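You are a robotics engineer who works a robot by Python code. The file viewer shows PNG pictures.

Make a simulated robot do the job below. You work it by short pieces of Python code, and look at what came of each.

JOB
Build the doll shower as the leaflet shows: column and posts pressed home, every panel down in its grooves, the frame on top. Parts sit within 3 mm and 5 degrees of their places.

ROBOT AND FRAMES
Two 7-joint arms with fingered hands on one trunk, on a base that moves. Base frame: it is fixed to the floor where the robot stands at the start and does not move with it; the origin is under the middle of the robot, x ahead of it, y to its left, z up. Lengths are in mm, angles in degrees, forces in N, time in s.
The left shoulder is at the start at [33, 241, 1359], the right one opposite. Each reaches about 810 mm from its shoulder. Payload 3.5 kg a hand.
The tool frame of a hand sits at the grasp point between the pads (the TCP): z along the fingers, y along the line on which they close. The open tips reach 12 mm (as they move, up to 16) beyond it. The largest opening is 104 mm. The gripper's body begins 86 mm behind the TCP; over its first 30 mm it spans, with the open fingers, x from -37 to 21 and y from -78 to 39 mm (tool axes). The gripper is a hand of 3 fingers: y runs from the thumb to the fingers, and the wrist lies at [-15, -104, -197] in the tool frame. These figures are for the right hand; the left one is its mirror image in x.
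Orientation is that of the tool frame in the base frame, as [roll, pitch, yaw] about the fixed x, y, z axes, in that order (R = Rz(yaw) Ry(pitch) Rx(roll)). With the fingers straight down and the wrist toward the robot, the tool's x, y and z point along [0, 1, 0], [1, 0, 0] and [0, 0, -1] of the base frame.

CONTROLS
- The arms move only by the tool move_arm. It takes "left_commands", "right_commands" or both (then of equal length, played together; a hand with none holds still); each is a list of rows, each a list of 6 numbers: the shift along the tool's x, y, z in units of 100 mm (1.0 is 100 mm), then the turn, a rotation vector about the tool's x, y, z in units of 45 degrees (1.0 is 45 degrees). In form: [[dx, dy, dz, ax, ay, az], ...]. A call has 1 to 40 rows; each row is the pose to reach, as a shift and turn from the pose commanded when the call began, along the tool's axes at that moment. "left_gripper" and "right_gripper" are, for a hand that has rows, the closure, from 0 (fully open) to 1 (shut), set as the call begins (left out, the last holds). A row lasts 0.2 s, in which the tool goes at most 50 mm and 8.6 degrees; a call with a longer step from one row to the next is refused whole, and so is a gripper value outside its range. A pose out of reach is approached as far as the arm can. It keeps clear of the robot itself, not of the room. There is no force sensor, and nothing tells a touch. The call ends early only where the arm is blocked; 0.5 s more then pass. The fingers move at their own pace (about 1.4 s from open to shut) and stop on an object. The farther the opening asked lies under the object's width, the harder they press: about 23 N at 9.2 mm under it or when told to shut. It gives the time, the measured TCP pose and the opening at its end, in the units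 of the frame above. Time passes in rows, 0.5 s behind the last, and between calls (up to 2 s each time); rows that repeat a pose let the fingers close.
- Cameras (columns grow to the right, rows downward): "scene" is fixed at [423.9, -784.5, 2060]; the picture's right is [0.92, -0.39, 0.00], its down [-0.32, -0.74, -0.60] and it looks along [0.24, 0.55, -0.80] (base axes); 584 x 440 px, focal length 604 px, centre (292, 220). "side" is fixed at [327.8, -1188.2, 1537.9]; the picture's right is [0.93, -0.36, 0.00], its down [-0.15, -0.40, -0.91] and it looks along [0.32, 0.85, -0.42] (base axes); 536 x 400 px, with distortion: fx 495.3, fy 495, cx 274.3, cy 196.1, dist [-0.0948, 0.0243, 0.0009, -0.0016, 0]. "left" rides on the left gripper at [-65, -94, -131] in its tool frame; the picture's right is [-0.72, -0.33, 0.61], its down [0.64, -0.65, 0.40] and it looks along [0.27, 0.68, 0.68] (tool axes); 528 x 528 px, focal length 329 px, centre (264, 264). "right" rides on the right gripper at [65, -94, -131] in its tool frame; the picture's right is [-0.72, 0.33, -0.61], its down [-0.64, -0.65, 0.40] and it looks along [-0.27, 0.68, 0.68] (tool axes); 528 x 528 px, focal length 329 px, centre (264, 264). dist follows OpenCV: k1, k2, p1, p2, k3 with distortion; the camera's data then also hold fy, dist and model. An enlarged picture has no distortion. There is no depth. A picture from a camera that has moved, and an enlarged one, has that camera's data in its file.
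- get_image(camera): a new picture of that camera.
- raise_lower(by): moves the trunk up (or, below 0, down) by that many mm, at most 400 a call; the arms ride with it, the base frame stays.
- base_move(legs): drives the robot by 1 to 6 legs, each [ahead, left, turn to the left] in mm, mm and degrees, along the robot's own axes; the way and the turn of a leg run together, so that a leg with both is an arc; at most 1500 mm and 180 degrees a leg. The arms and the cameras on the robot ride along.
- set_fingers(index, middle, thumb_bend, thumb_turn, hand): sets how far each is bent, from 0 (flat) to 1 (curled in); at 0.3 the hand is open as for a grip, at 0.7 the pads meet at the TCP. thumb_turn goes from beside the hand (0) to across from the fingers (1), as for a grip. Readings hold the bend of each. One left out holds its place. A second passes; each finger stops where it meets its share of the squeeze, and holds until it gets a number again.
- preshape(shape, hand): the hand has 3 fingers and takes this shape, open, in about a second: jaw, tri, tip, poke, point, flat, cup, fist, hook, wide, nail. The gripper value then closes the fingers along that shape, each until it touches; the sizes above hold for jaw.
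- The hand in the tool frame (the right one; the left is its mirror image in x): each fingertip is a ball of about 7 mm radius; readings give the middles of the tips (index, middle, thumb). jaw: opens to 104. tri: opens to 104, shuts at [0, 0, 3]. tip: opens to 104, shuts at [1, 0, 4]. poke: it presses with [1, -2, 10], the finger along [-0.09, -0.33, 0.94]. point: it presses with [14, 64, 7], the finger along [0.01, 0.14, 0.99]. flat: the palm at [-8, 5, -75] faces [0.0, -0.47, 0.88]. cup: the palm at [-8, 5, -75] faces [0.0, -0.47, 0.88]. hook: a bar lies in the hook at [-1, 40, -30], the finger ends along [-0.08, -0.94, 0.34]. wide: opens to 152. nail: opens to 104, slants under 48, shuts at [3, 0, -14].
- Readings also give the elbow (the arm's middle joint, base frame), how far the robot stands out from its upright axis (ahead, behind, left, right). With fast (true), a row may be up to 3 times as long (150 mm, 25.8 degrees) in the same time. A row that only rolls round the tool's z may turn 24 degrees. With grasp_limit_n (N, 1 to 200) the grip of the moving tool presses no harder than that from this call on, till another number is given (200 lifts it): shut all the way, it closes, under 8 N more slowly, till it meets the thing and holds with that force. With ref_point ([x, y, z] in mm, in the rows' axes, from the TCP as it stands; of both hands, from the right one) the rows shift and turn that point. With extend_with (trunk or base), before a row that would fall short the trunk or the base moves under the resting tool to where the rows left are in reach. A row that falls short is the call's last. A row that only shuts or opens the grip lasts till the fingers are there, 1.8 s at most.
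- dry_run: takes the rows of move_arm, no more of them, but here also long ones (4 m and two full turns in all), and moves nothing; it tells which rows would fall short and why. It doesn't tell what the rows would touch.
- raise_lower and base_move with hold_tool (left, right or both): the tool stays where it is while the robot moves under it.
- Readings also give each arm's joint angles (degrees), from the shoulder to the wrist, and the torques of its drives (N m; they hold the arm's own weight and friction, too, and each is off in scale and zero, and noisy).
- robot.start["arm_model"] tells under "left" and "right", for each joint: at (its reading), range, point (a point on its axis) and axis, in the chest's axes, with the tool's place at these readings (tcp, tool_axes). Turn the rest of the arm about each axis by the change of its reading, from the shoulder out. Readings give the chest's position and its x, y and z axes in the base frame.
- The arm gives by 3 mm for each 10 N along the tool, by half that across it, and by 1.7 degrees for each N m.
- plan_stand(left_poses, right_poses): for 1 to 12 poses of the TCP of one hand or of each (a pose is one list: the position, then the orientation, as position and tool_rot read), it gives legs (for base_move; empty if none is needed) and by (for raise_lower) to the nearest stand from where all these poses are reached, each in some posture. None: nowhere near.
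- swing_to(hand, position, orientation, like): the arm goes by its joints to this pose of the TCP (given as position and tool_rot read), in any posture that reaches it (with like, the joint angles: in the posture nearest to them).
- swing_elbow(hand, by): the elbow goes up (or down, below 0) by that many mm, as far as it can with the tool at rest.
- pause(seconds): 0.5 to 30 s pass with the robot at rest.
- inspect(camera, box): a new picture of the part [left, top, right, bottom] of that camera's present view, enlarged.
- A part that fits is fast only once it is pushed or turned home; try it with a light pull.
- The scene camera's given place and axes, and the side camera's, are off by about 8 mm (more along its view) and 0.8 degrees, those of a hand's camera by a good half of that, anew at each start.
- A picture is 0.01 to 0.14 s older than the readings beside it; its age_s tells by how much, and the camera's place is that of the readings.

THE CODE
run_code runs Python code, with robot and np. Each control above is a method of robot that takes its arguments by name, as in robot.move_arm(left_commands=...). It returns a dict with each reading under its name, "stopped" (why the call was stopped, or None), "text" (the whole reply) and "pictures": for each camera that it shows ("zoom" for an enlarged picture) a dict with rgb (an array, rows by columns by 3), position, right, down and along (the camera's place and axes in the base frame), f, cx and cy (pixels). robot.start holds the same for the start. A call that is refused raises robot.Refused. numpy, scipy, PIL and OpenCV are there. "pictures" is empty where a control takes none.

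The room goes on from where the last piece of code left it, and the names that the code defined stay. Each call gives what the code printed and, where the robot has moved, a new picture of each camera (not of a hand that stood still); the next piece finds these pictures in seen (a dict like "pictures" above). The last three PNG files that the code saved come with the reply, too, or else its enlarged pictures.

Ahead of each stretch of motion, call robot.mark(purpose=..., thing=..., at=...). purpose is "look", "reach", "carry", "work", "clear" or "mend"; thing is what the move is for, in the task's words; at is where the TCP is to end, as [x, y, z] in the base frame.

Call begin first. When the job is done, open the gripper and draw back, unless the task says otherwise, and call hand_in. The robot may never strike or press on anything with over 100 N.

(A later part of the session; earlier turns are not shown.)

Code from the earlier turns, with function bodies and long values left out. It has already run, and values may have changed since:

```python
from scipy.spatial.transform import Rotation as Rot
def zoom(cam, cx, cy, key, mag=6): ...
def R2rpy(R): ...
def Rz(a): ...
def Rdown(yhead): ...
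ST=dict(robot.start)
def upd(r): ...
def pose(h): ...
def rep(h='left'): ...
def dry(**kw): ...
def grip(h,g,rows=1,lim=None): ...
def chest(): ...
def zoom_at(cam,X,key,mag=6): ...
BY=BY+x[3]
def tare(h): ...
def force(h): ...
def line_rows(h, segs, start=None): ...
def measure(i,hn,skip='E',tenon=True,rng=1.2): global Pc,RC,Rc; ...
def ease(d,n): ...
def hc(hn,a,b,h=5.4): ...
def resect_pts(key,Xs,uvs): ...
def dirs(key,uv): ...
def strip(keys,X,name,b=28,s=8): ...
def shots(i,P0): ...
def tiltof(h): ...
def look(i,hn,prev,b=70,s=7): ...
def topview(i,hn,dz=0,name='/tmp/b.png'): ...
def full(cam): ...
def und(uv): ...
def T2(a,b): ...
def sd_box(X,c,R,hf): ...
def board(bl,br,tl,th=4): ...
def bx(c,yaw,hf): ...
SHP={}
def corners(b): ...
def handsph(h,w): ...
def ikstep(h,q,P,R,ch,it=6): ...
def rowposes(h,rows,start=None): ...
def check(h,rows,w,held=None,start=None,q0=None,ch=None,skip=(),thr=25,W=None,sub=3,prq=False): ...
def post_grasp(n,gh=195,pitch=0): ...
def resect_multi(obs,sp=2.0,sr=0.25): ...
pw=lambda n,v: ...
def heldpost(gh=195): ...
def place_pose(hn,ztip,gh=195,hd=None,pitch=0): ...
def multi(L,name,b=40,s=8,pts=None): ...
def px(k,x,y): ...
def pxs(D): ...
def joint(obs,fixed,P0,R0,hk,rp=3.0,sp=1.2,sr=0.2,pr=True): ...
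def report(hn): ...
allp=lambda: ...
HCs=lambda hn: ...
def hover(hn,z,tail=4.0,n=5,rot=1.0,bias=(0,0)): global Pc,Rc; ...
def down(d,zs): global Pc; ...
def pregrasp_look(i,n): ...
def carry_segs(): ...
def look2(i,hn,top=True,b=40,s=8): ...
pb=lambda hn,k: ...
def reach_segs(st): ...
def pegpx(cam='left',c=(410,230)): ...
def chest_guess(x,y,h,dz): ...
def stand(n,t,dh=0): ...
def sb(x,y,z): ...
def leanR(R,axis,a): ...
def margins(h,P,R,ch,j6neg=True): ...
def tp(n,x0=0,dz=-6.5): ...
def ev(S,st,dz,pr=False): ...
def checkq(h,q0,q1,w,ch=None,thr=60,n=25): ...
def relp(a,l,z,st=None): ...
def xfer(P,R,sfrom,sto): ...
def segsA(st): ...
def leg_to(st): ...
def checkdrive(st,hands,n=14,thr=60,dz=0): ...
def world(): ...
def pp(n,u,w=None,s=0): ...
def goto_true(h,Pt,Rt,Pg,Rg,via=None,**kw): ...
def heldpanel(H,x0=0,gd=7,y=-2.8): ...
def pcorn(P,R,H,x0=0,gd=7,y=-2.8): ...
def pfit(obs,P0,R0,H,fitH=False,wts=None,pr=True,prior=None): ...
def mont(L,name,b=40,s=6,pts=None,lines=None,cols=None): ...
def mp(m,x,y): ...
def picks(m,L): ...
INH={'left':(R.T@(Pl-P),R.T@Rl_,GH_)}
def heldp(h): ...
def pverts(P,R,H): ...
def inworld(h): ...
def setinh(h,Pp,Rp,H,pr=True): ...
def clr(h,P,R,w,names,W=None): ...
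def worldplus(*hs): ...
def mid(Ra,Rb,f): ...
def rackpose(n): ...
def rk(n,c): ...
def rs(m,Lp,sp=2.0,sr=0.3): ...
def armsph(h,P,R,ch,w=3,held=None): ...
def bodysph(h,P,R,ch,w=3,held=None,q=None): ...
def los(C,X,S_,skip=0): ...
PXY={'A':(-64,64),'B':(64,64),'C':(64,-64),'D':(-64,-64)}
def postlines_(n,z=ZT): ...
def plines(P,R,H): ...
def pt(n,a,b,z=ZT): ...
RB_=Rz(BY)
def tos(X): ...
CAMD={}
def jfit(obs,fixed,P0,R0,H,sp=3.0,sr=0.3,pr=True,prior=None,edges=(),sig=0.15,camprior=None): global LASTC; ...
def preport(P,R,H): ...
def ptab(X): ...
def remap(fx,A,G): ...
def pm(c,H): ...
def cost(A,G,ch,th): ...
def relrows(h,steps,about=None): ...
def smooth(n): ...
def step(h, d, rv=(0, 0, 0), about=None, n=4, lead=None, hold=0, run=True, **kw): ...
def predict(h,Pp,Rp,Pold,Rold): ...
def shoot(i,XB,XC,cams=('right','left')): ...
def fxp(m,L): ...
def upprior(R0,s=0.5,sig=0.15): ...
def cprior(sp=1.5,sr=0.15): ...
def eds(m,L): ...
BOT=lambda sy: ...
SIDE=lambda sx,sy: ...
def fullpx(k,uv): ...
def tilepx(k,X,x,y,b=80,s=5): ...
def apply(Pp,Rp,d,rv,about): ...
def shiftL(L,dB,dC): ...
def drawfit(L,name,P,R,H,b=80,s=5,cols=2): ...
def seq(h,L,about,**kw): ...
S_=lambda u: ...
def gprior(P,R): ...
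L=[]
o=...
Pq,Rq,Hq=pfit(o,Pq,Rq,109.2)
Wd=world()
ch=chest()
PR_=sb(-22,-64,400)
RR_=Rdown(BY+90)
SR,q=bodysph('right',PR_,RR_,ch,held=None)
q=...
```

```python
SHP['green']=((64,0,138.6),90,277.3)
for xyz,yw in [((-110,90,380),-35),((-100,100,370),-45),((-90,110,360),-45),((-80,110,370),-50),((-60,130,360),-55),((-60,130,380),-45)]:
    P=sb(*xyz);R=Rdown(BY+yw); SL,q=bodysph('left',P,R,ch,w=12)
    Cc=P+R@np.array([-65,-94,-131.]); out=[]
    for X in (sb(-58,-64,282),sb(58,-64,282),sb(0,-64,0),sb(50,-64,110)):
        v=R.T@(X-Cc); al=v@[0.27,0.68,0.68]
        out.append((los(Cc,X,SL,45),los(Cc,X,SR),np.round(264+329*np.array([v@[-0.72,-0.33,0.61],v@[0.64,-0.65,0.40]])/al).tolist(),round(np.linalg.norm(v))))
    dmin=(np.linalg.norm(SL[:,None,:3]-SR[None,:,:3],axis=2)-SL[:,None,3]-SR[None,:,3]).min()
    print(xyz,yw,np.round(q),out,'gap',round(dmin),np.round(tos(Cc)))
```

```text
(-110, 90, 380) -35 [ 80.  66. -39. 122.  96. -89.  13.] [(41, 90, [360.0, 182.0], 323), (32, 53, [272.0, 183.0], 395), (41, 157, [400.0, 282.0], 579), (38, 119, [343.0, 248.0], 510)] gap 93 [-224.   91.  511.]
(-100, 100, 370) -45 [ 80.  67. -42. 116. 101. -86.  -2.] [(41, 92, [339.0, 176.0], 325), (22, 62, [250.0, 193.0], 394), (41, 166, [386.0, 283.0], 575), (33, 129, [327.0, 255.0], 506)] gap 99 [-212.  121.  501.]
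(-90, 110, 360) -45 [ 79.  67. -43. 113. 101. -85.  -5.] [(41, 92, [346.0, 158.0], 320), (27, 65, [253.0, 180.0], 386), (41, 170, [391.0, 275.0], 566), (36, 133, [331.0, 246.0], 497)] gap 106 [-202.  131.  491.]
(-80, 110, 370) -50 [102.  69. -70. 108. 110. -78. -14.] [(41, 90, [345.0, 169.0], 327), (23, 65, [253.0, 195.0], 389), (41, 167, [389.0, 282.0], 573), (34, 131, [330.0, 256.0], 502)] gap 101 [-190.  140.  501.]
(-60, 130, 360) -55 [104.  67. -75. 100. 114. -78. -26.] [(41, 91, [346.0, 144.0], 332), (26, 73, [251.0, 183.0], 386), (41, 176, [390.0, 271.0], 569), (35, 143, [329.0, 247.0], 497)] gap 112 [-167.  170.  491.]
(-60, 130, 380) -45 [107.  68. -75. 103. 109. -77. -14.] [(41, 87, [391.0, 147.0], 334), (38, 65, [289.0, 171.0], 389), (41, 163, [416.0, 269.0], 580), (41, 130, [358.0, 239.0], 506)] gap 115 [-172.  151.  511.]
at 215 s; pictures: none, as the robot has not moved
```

```python
def panel_target(h,corner,X,yaw,tin,tout):
    # tool pose that puts the held panel's bottom corner (sx) at X; yaw of its x axis, in-plane tilt tin (about own y), lean tout (about own x)
    o,Ri,Hh=INH[h]
    Rp=RB_@Rz(yaw)@Rot.from_rotvec(np.radians([tout,0,0])).as_matrix()@Rot.from_rotvec(np.radians([0,tin,0])).as_matrix()
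    Pp=X-Rp@np.array([corner*60,0,0.]); R=Rp@Ri.T
    return Pp-R@o,R,Pp,Rp
PRt,RRt,Pq_,Rq_=panel_target('right',-1,sb(52.5,-68.3,300),183.5,-5.5,1.5); preport(Pq_,Rq_,109.2); print(tos(PRt),R2rpy(RRt),np.degrees(RB_.T@-RRt[:,2]))
PRt=PRt-CAMD['right'][:3]*0
PL0,RL0=pose('left'); PR0,RR0=pose('right')
PLt,RLt=sb(-60,130,360),Rdown(BY-55)
u=RB_@np.array([1.5,0,0])
rowsL=line_rows('left',[([(PL0+u,RL0)],dict(n=1)),([(PL0+u+[0,0,55],RL0),(sb(20,70,365),mid(RL0,RLt,0.5)),(PLt,RLt)],dict(v=36,blend=25))]); print(len(rowsL))
rowsR=line_rows('right',[([((PR0+PRt)/2+[0,0,14],mid(RR0,RRt,0.55)),(PRt+[0,0,10],RRt),(PRt,RRt)],dict(v=30,blend=15))]); print(len(rowsR))
def combine(rowsL,rowsR,dL=0,dR=0):
    z=[[0.]*6]; a=z*dL+rowsL; b=z*dR+rowsR; n=max(len(a),len(b)); return a+a[-1:]*(n-len(a)),b+b[-1:]*(n-len(b))
def rowpose(h,row):
    P,R=pose(h); return P+R@np.array(row[:3])*100,R@Rot.from_rotvec(np.radians(np.array(row[3:])*45)).as_matrix()
def mutual(a,b,wl,wr,hl=None,hr=None):
    ql=np.array(ST['left_joint angles'],float); qr=np.array(ST['right_joint angles'],float); ch=chest(); out=[]
    for ra,rb in zip(a,b):
        Pa,Ra=rowpose('left',ra); Pb,Rb=rowpose('right',rb)
        ql=ikstep('left',ql,Pa,Ra,ch); qr=ikstep('right',qr,Pb,Rb,ch)
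        if isinstance(ql,tuple): ql=ql[0]
        if isinstance(qr,tuple): qr=qr[0]
        A,_=bodysph('left',Pa,Ra,ch,wl,hl,ql); B,_=bodysph('right',Pb,Rb,ch,wr,hr,qr)
        out.append(round(float((np.linalg.norm(A[:,None,:3]-B[None,:,:3],axis=2)-A[:,None,3]-B[None,:,3]).min())))
    print('gap between arms',out)
a,b=combine(rowsL,rowsR,0,4)
check('left',a,12,None,thr=25); check('right',b,3,heldp('right'),thr=25); mutual(a,b,12,3,None,heldp('right'))
dry(left=a,right=b)
```

```text
corner -1 bottom [ 52.5 -68.3 300. ] top [ 62.77 -64.82 408.66]
  corner 1 bottom [-66.74 -75.29 311.5 ] top [-56.47 -71.81 420.16]
  up [5.39 1.83] yaw -176.64
[-27.71 -70.36 408.58] [175.55  -0.72 175.33] [ 0.64 -4.46 57.12]
13
8
check 13 rows: neck/thumb -3@1, rod/thumb 1@1, green/finger 3@1, green/thumb 6@1, neck/finger 24@1, rod/finger 25@1 | q end [122.  68. -99. 100. 120. -71. -30.] err 0.0
check 13 rows: pegC/held 12@12, pegD/held 21@12, postC/held 21@12 | q end [ 92.   1. -47.  76.  83. -89. -12.] err 0.0
gap between arms [104, 103, 100, 109, 132, 145, 136, 125, 114, 104, 108, 115, 120]
dry: every row is in reach
left fingertips at the last pose, as now bent (base frame): [[690.0, 507.0, 1155.0], [705.0, 514.0, 1156.0], [688.0, 520.0, 1156.0]]
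right fingertips at the last pose, as now bent (base frame): [[708.0, 317.0, 1206.0], [724.0, 318.0, 1206.0], [713.0, 304.0, 1207.0]]
at 215 s; pictures: scene, side
```

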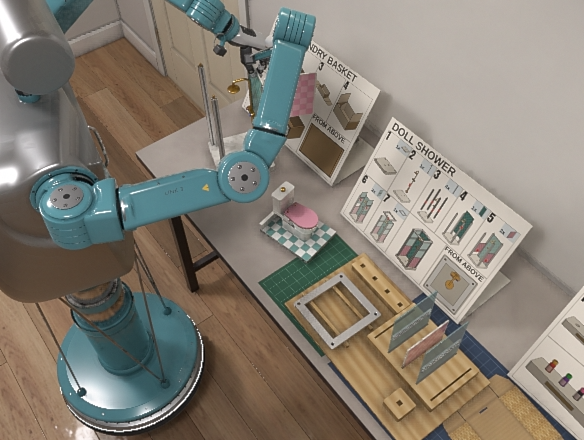

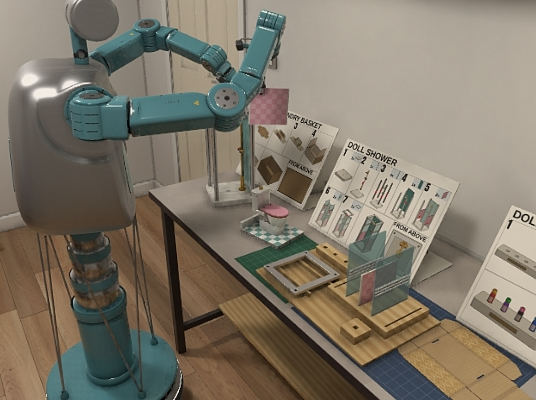

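```python
robot.mark(purpose='clear',thing='green back panel',at=[float(v) for v in np.round(PLt)])
grip('left',0.9); print(ST['left_gripper_width'],ST['left_fingertips'])
assert ST['left_gripper_width']>7
PL0,RL0=pose('left')
rowsL=line_rows('left',[([(PL0+RB_@np.array([0.5,0,55]),RL0),(sb(20,70,365),mid(RL0,RLt,0.5)),(PLt,RLt)],dict(v=36,blend=25))])
a,b=combine(rowsL,rowsR,0,3); print(len(a))
mutual(a,b,12,3,None,heldp('right'))
robot.mark(purpose='carry',thing='first pink side panel',at=[float(v) for v in np.round(sb(-30,-64,101))])
r=robot.move_arm(left_commands=a,right_commands=b); upd(r); rep('left'); rep('right')
def shoot2(i,D,cams=('right','left')):
    L=[]
    for c in cams:
        for n,X in D.items():
            k='%s%d%s'%(c[0] if c in('left','right') else c[:2],i,n); zoom_at(c,X,k); L.append((k,X))
    return L
L=shoot2(90,{'C':sb(58,-65,290),'D':sb(-64,-69,296)})
mont(L,'/tmp/a.png',b=133,s=3,cols=2)
```

```text
9.5 [[-5.6, 12.3, 4.4], [11.1, 11.7, 4.6], [0.3, -14.1, 3.4]]
12
gap between arms [105, 102, 110, 133, 145, 136, 125, 114, 104, 108, 116, 120]
t 219.4 left [693.4, 513.0, 1161.2] [180.0, -0.4, 31.4] w 10.7 
  q [121.2, 68.2, -97.3, 100.4, 119.5, -71.1, -29.4] tq [9.96, -4.06, 6.9, -1.19, 0.43, 0.39, 0.1] elbow [404.8, 719.6, 1285.2] 
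  tips [[-5.8, 12.7, 3.9], [11.1, 11.7, 4.6], [0.3, -14.1, 3.4]] base [246.8, 201.2, 2.9] chest [283.6, 202.3, 1231.1] [0.1073, 0.0057, 0.9942]
t 219.4 right [712.3, 310.7, 1209.1] [175.7, -0.8, 175.5] w 2.1 
  q [93.0, 2.2, -49.3, 76.1, 85.1, -88.0, -11.4] tq [13.3, 0.73, 5.2, 2.04, 0.23, 0.72, -0.03] elbow [617.2, -9.7, 1231.0] 
  tips [[5.5, 5.0, 3.4], [-9.7, 7.5, 4.2], [-0.2, -8.1, 1.7]] base [246.8, 201.2, 2.9] chest [283.6, 202.3, 1231.1] [0.1073, 0.0057, 0.9942]
at 219 s; pictures: scene, right, left, side, a.png
```

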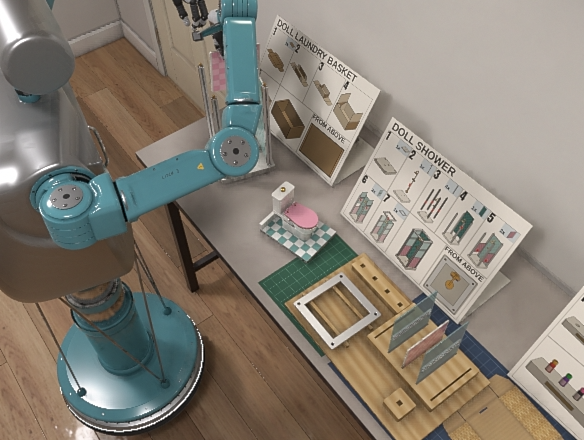

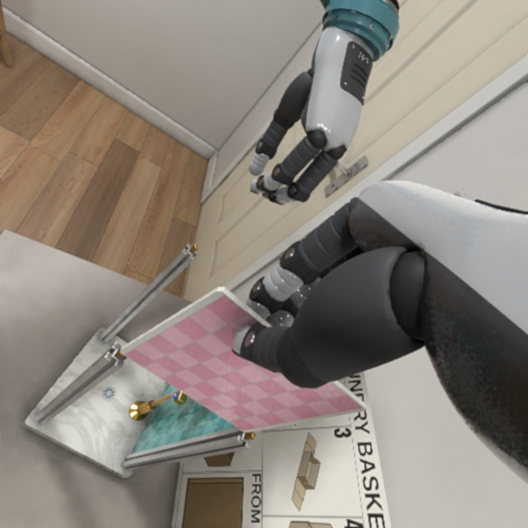

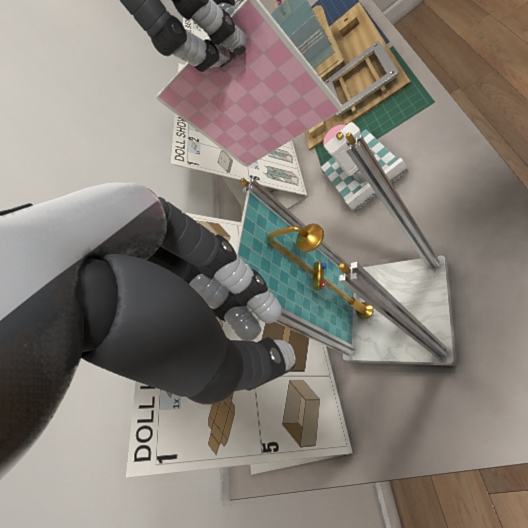

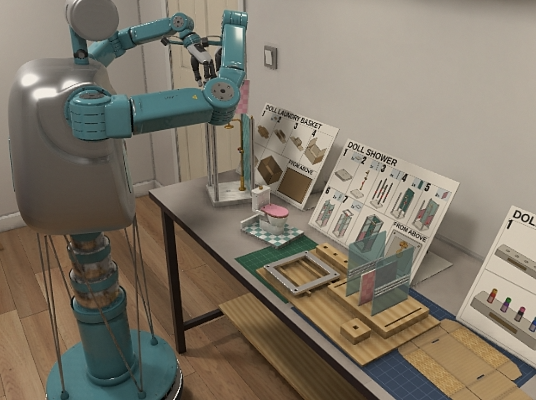

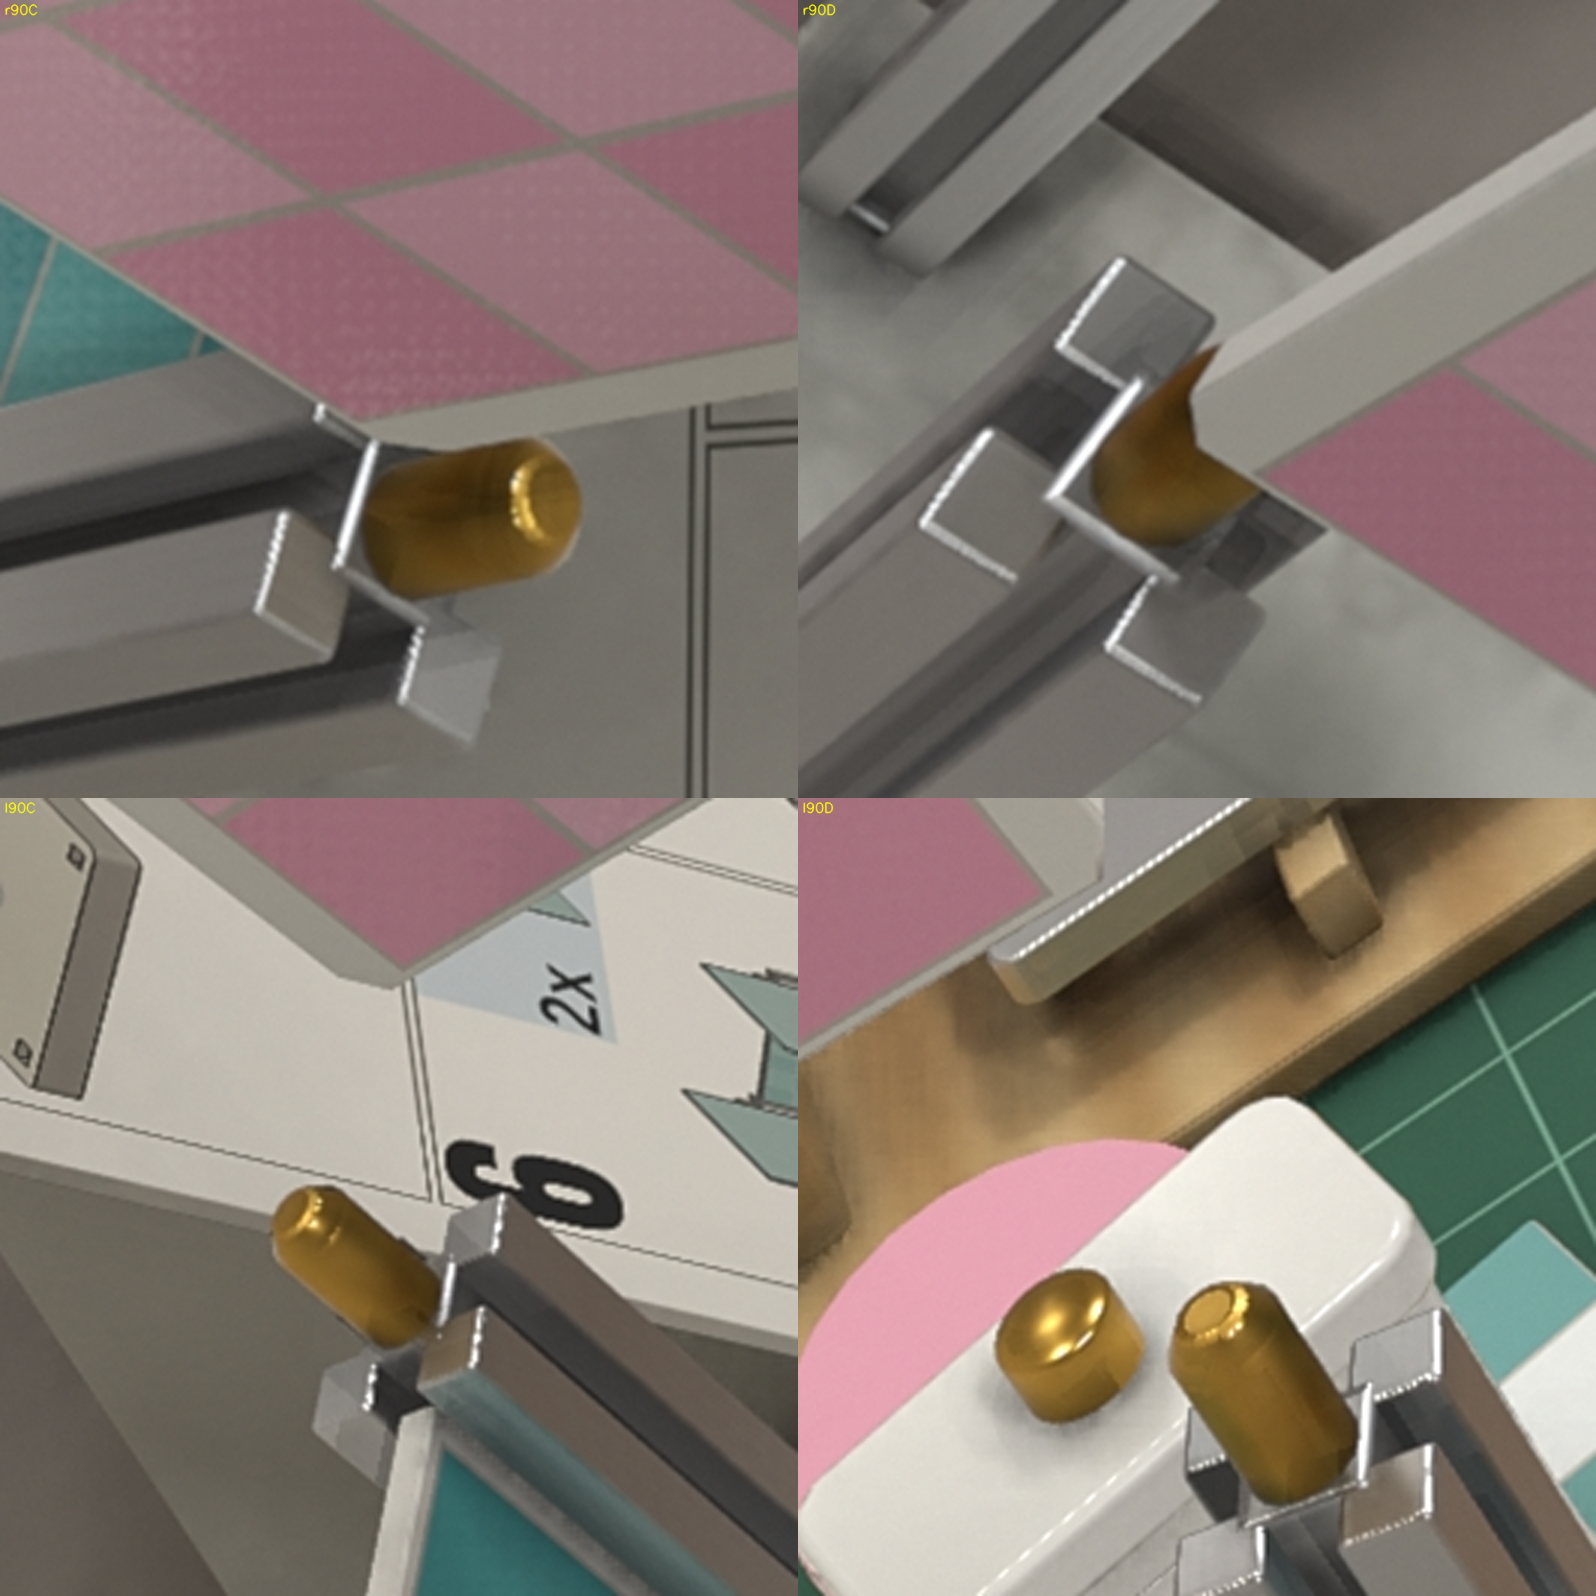

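```python
fx=fxp('a',[('C',-7,-7,256,612),('C',-7,-2,286,510),('C',-7,2,317,416),('C',-2,-7,330,657),('C',2,-7,400,702),('C',7,-7,472,748),('C',7,-2,501,650),
('D',-7,-7,921,524),('D',-7,-2,989,429),('D',-7,2,1056,346),('D',-7,7,1122,255),('D',-2,-7,1018,580),('D',2,-7,1105,648),('D',7,-7,1202,701),('D',-2,7,1217,319),('D',7,-2,1267,615),
('C',-7,-7,505,1192),('C',-7,-2,497,1252),('C',-7,2,484,1308),('C',-7,7,477,1370),('C',-2,7,422,1390),('C',2,7,368,1410),('C',7,7,312,1427),('C',-2,-7,452,1215),
('D',-7,-7,1440,1308),('D',-7,-2,1440,1378),('D',-7,2,1431,1445),('D',-7,7,1430,1513),('D',-2,7,1345,1544),('D',-2,-7,1357,1338),('D',7,-2,1186,1470)])
o=picks('a',[((-1,1,'b','e'),378,441),((-1,1,'b','s'),445,450),((1,1,'b','s'),1190,395),((1,1,'b','e'),1197,446),((1,-1,'b','s'),1222,343),((-1,-1,'b','e'),392,990),((-1,-1,'b','s'),340,977)])
e=eds('a',[(BOT(-1),803,1058),(BOT(-1),700,803),(SIDE(-1,-1),130,812),(SIDE(-1,1),795,388),(SIDE(1,-1),1595,108)])
Pp,Rp,H=inworld('right')
Pp,Rp=jfit(o,fx,Pp,Rp,H,prior=upprior(Rp,2),edges=e); preport(Pp,Rp,H); print(tos(pose('right')[0]))
```

```text
panel res [[0.2, -0.1], [-0.0, 0.2], [-0.4, 0.1], [0.3, -0.2], [-0.2, -0.1], [-0.1, -0.2], [0.2, 0.3]]
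fixed rms 0.15 [(11, [0.1, 0.3]), (30, [0.0, 0.4])] edges [ 0.09  0.06  0.23 -0.16  0.09]
 cam left [-0.13  2.45 -1.96 -0.15 -0.01 -0.21]
 cam right [-3.61  0.74 -2.37  0.36 -0.3  -0.09]
  corner -1 bottom [ 50.32 -68.82 300.46] top [ 59.17 -67.31 409.29]
  corner 1 bottom [-69.18 -73.88 310.25] top [-60.32 -72.36 419.08]
  up [4.65 0.8 ] yaw -177.58
[-28.37 -71.03 408.75]
at 219 s; pictures: none, as the robot has not moved
```

```python
Cc=Pp+Rp@np.array([-60,0,0.]); tare('right')
robot.mark(purpose='carry',thing='first pink side panel',at=[float(v) for v in np.round(sb(-30,-64,101))])
yw=(0,0,2.5)
seq('right',[((0.5,0,-4),(0,0,.7)),((1.5,0,-12),(0,0,1.8)),((2.5,0,-20),yw),((3.2,0,-24.2),yw),((6,0,-24.6),yw),((8.6,0.8,-24.6),yw),((9.2,2.6,-24.6),yw),((9.6,4.6,-24.6),yw),((10.2,6.6,-24.6),yw),((11,8.4,-24.6),yw),((12,9.6,-24.6),yw)],Cc)
force('right')
L=shoot2(91,{'C':sb(60,-64,282),'D':sb(-61,-69,285)})
mont(L,'/tmp/a.png',b=133,s=3,cols=2)
```

```text
t 221.9 moved [ 12.3   7.5 -24.8] now [-16.  -63.5 383.9] tips [[6.1, 4.7, 4.3], [-10.9, 5.6, 4.0], [0.8, -7.8, 1.6]]
  force on the world ~ [-0.5  0.8 -0.2] res [ 0.8 -0.5 -0.4  0.1 -0.1 -0.1 -0. ]
at 222 s; pictures: scene, right, side, a.png
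```

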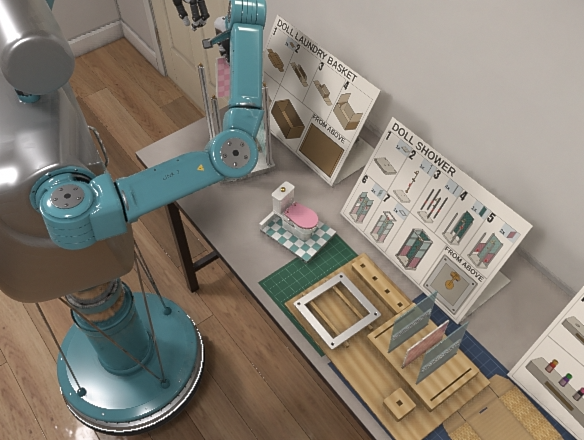

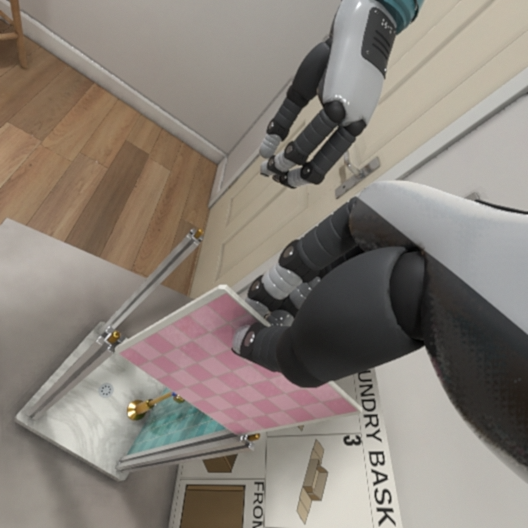

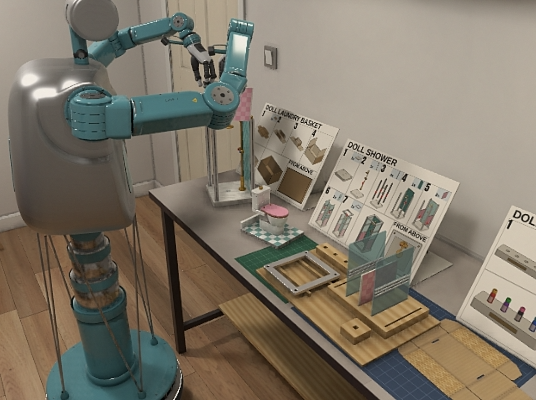

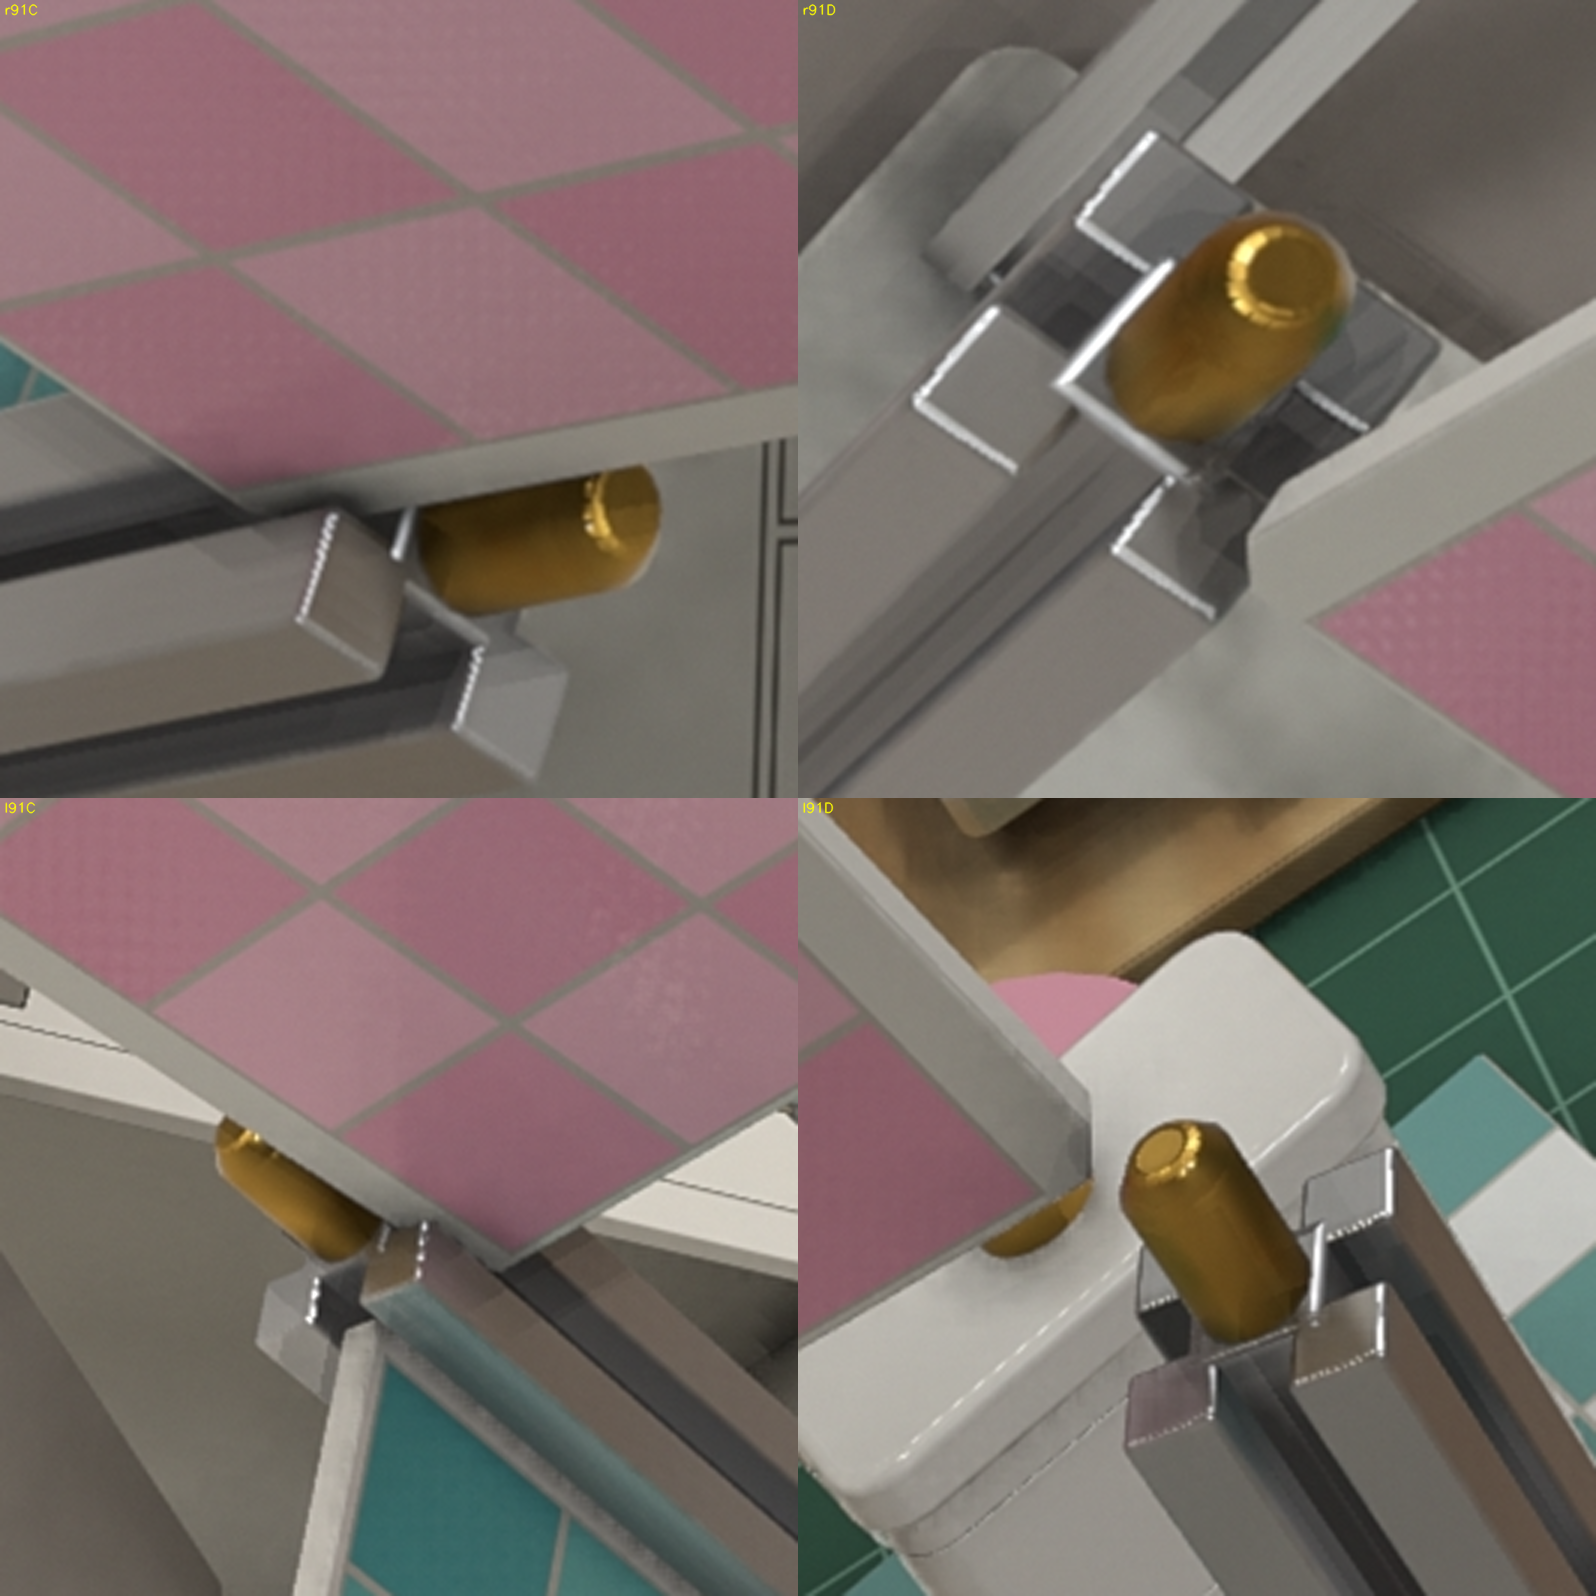

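```python
LFX=[('C',-7,2,428,1219),('C',-7,7,420,1283),('C',-2,7,364,1302),('C',2,7,312,1323),('C',7,7,255,1341),
('D',-7,-7,1392,1146),('D',-7,-2,1393,1213),('D',-7,2,1384,1281),('D',-7,7,1383,1352),('D',-2,7,1296,1384),('D',-2,-7,1307,1178),('D',7,-2,1137,1310),('D',7,2,1131,1378),('D',7,7,1126,1447),('D',2,7,1213,1419)]
fx=fxp('a',[('C',-7,-7,297,622),('C',-7,-2,334,511),('C',-2,-7,380,678),('C',2,-7,453,728),('C',7,-7,534,781),('C',7,-2,570,672),
('D',-7,-7,914,402),('D',-7,-2,996,303),('D',-7,2,1076,221),('D',-7,7,1152,128),('D',-2,-7,1018,472),('D',2,-7,1111,550),('D',7,-7,1215,618),('D',-2,7,1254,203),('D',7,2,1369,430),('D',7,7,1442,343)]+LFX)
o=picks('a',[((1,1,'b','s'),1247,535),((1,1,'b','e'),1250,587),((1,-1,'b','s'),1283,483),((1,-1,'b','e'),1063,1194),((1,-1,'b','s'),1088,1155)])
e=eds('a',[(BOT(-1),803,1343),(BOT(-1),795,1102),(BOT(-1),520,1257),(SIDE(-1,-1),5,965),(SIDE(-1,-1),380,1218),(SIDE(-1,1),795,440),(SIDE(-1,1),420,507),(SIDE(1,-1),1595,302),(BOT(1),5,345),(BOT(1),1560,793)])
Pp0,Rp0=apply(Pp,Rp,(9.5,4.8,-25),(0,1,2.5),Cc)
Pp,Rp=jfit(o,fx,Pp0,Rp0,H,prior=upprior(Rp0,2),edges=e,camprior=cprior(2,0.2)); preport(Pp,Rp,H); print(tos(pose('right')[0]))
```

```text
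panel res [[-0.0, 0.2], [0.7, -0.0], [0.1, 0.1], [1.0, -0.2], [0.3, -0.5]]
fixed rms 0.14 [(22, [-0.4, 0.1]), (26, [-0.3, 0.2]), (27, [-0.1, 0.3])] edges [-0.35  0.2  -0.05  0.32  0.29 -0.36 -0.36  0.1  -0.22 -0.13]
 cam left [-2.08  3.04 -1.41 -0.2  -0.14 -0.09]
 cam right [-2.    1.13 -2.21  0.42 -0.08  0.09]
  corner -1 bottom [ 59.9  -63.76 272.74] top [ 72.09 -59.53 381.18]
  corner 1 bottom [-59.13 -70.52 286.39] top [-46.94 -66.29 394.82]
  up [6.4  2.22] yaw -176.75
[-16.02 -63.54 383.95]
at 222 s; pictures: none, as the robot has not moved
```

```python
Cc=Pp+Rp@np.array([-60,0,0.])
seq('right',[((0,0,0),(0,-0.4,-0.8)),((0,0,0),(0,-1.2,-2.1)),((0,0,0),(0,-1.8,-2.9)),((0,0,0),(0,-2.0,-3.1))],Cc)
L=shoot2(92,{'C':sb(60,-64,282),'D':sb(-61,-64,283)})
mont(L,'/tmp/a.png',b=133,s=3,cols=2)
```

```text
t 223.1 moved [-2.6  2.7 -1.9] now [-18.6 -60.8 382. ] tips [[6.1, 4.7, 4.3], [-10.9, 5.6, 4.0], [0.8, -7.8, 1.6]]
at 223 s; pictures: scene, right, side, a.png
```

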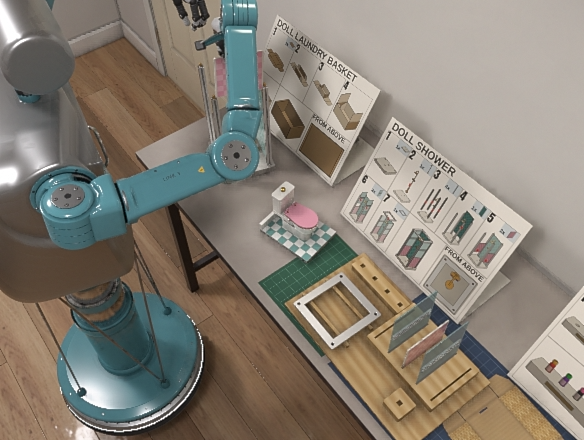

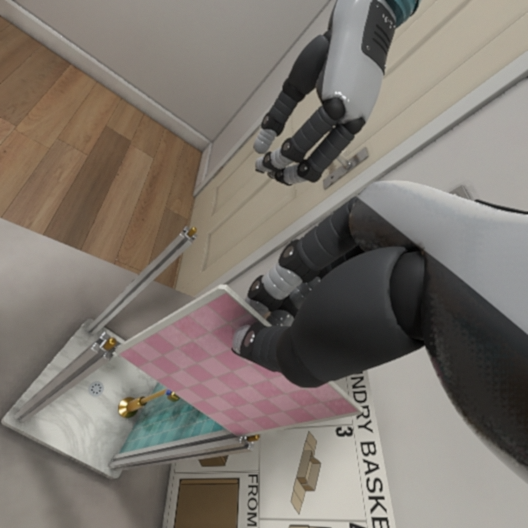

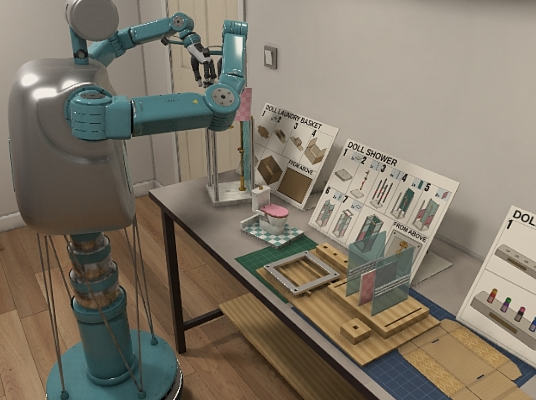

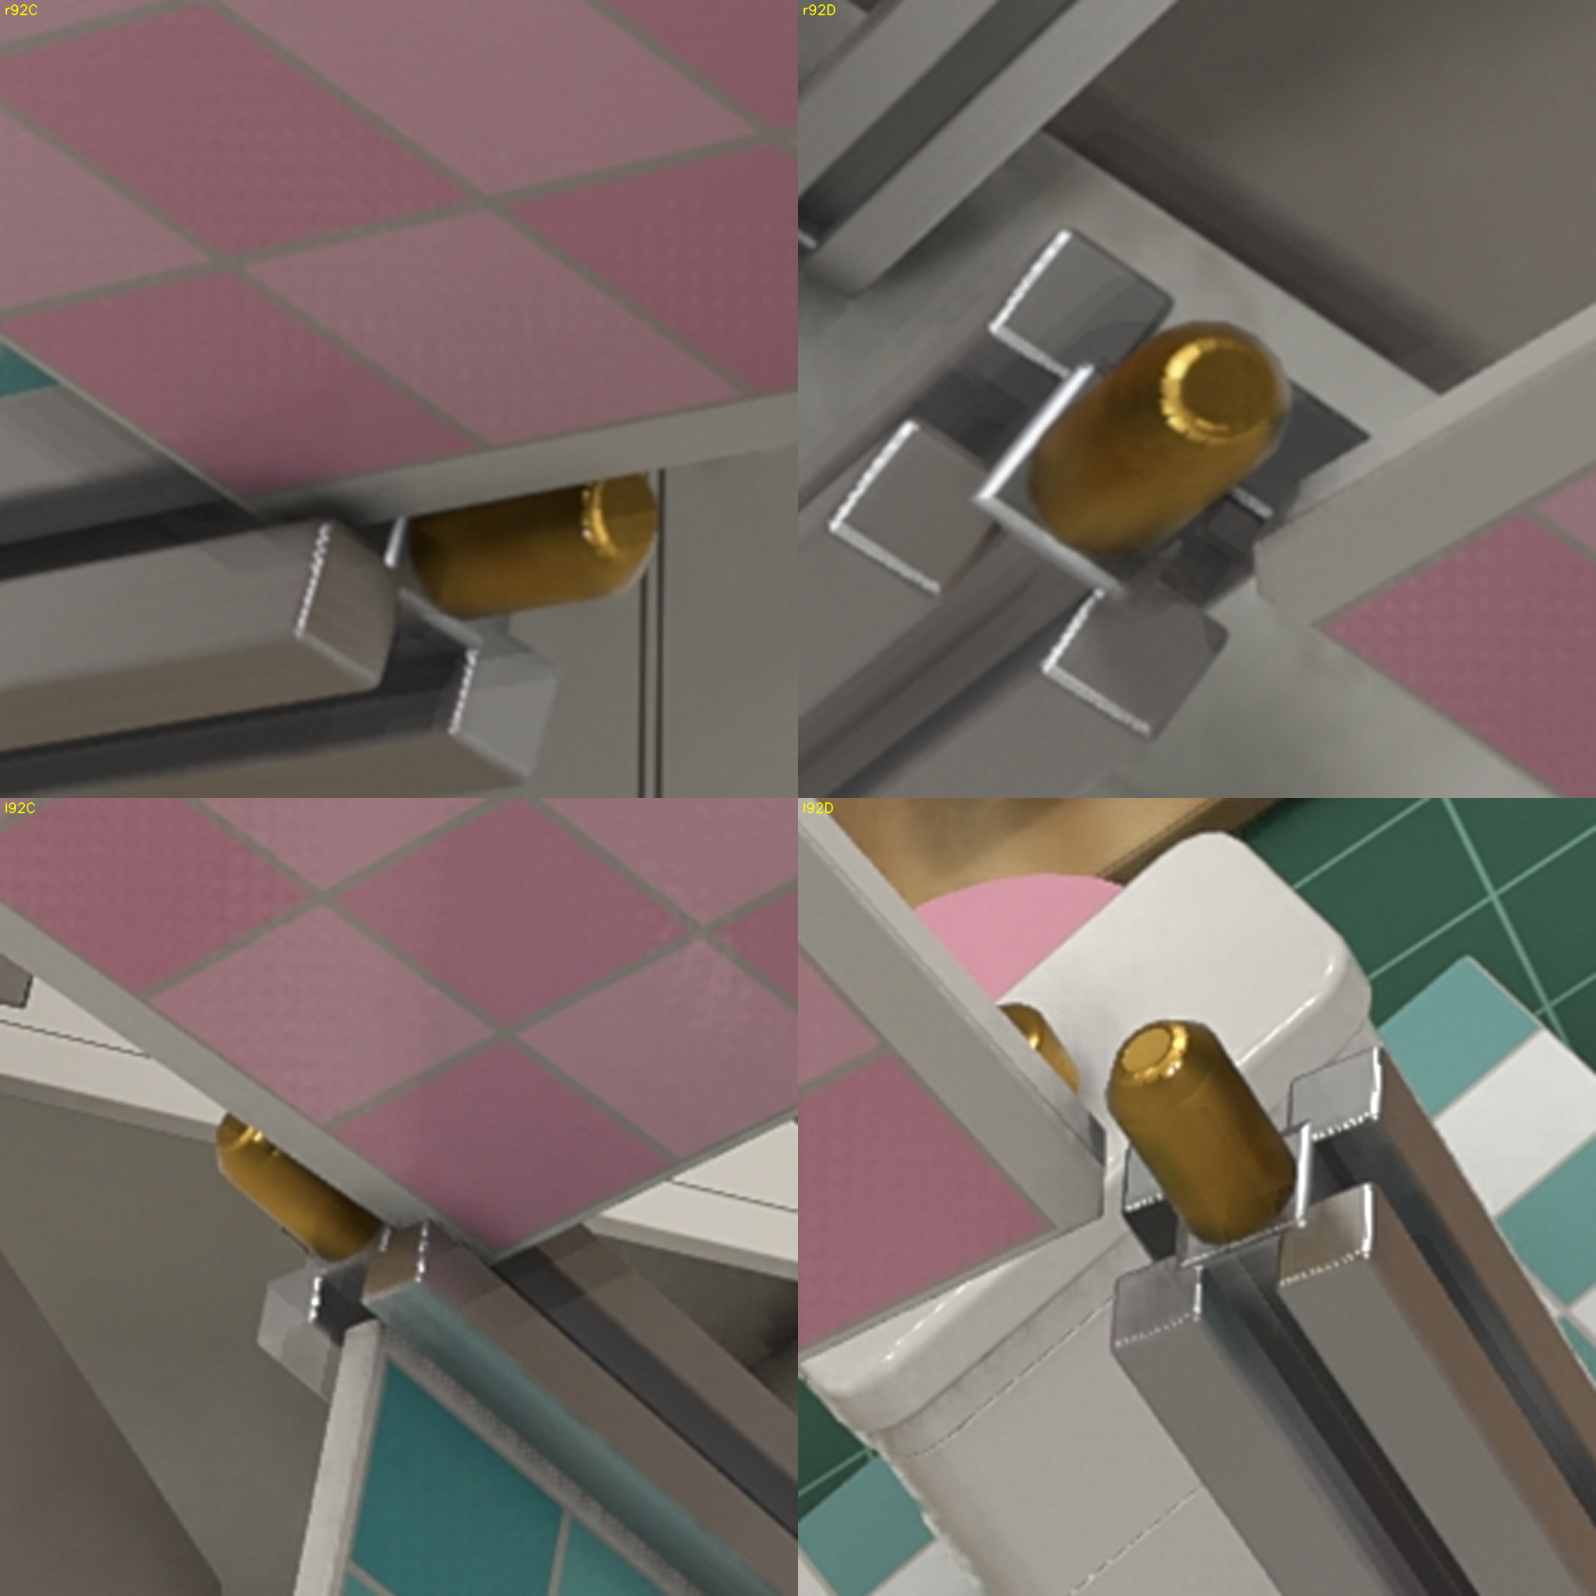

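```python
fx=fxp('a',[('C',-7,-7,295,637),('C',-7,-2,327,521),('C',-2,-7,376,690),('C',2,-7,449,732),('C',7,-7,528,783),('C',7,-2,559,668),
('D',-7,-7,830,527),('D',-7,-2,913,418),('D',-7,2,989,328),('D',-7,7,1066,227),('D',-2,-7,941,595),('D',2,-7,1042,668),('D',7,-7,1152,740),('D',-2,7,1174,300),('D',7,-2,1229,634),('D',7,7,1372,436)]+shiftL(LFX[:5],(0,0),(1,0))+shiftL(LFX[5:],(0,0),(-13,-99)))
o=picks('a',[((1,1,'b','s'),1255,545),((1,1,'b','e'),1260,595),((1,-1,'b','e'),1098,1216),((1,-1,'b','s'),1104,1175),((1,1,'b','s'),1106,1128)])
e=eds('a',[(BOT(-1),803,1353),(BOT(-1),795,1115),(BOT(-1),500,1265),(SIDE(-1,-1),5,957),(SIDE(-1,-1),380,1222),(SIDE(-1,1),795,445),(SIDE(-1,1),420,517),(SIDE(1,-1),1595,305),(BOT(1),5,342),(BOT(1),1555,793)])
Pp0,Rp0=apply(Pp,Rp,(0,0,0),(0,-2,-3.1),Cc)
Pp,Rp=jfit(o,fx,Pp0,Rp0,H,prior=upprior(Rp0,2),edges=e,camprior=cprior(2,0.2)); preport(Pp,Rp,H); print(tos(pose('right')[0]))
drawfit(L,'/tmp/b.png',Pp,Rp,H,b=133,s=3)
```

```text
panel res [[-0.3, 0.0], [0.3, -0.1], [-0.2, -0.2], [0.2, -0.2], [0.2, 0.3]]
fixed rms 0.13 [(27, [-0.1, 0.3])] edges [-0.07 -0.14  0.15  0.17  0.12 -0.16 -0.13  0.02 -0.06 -0.05]
 cam left [-2.31  2.56 -2.22 -0.29 -0.2  -0.01]
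 cam right [-2.7   1.16 -1.03  0.46 -0.14  0.05]
  corner -1 bottom [ 60.14 -63.68 273.59] top [ 69.07 -59.11 382.32]
  corner 1 bottom [-59.45 -64.66 283.45] top [-50.52 -60.08 392.19]
  up [4.69 2.4 ] yaw -179.53
[-18.6  -60.8  382.05]
at 223 s; pictures: b.png
```

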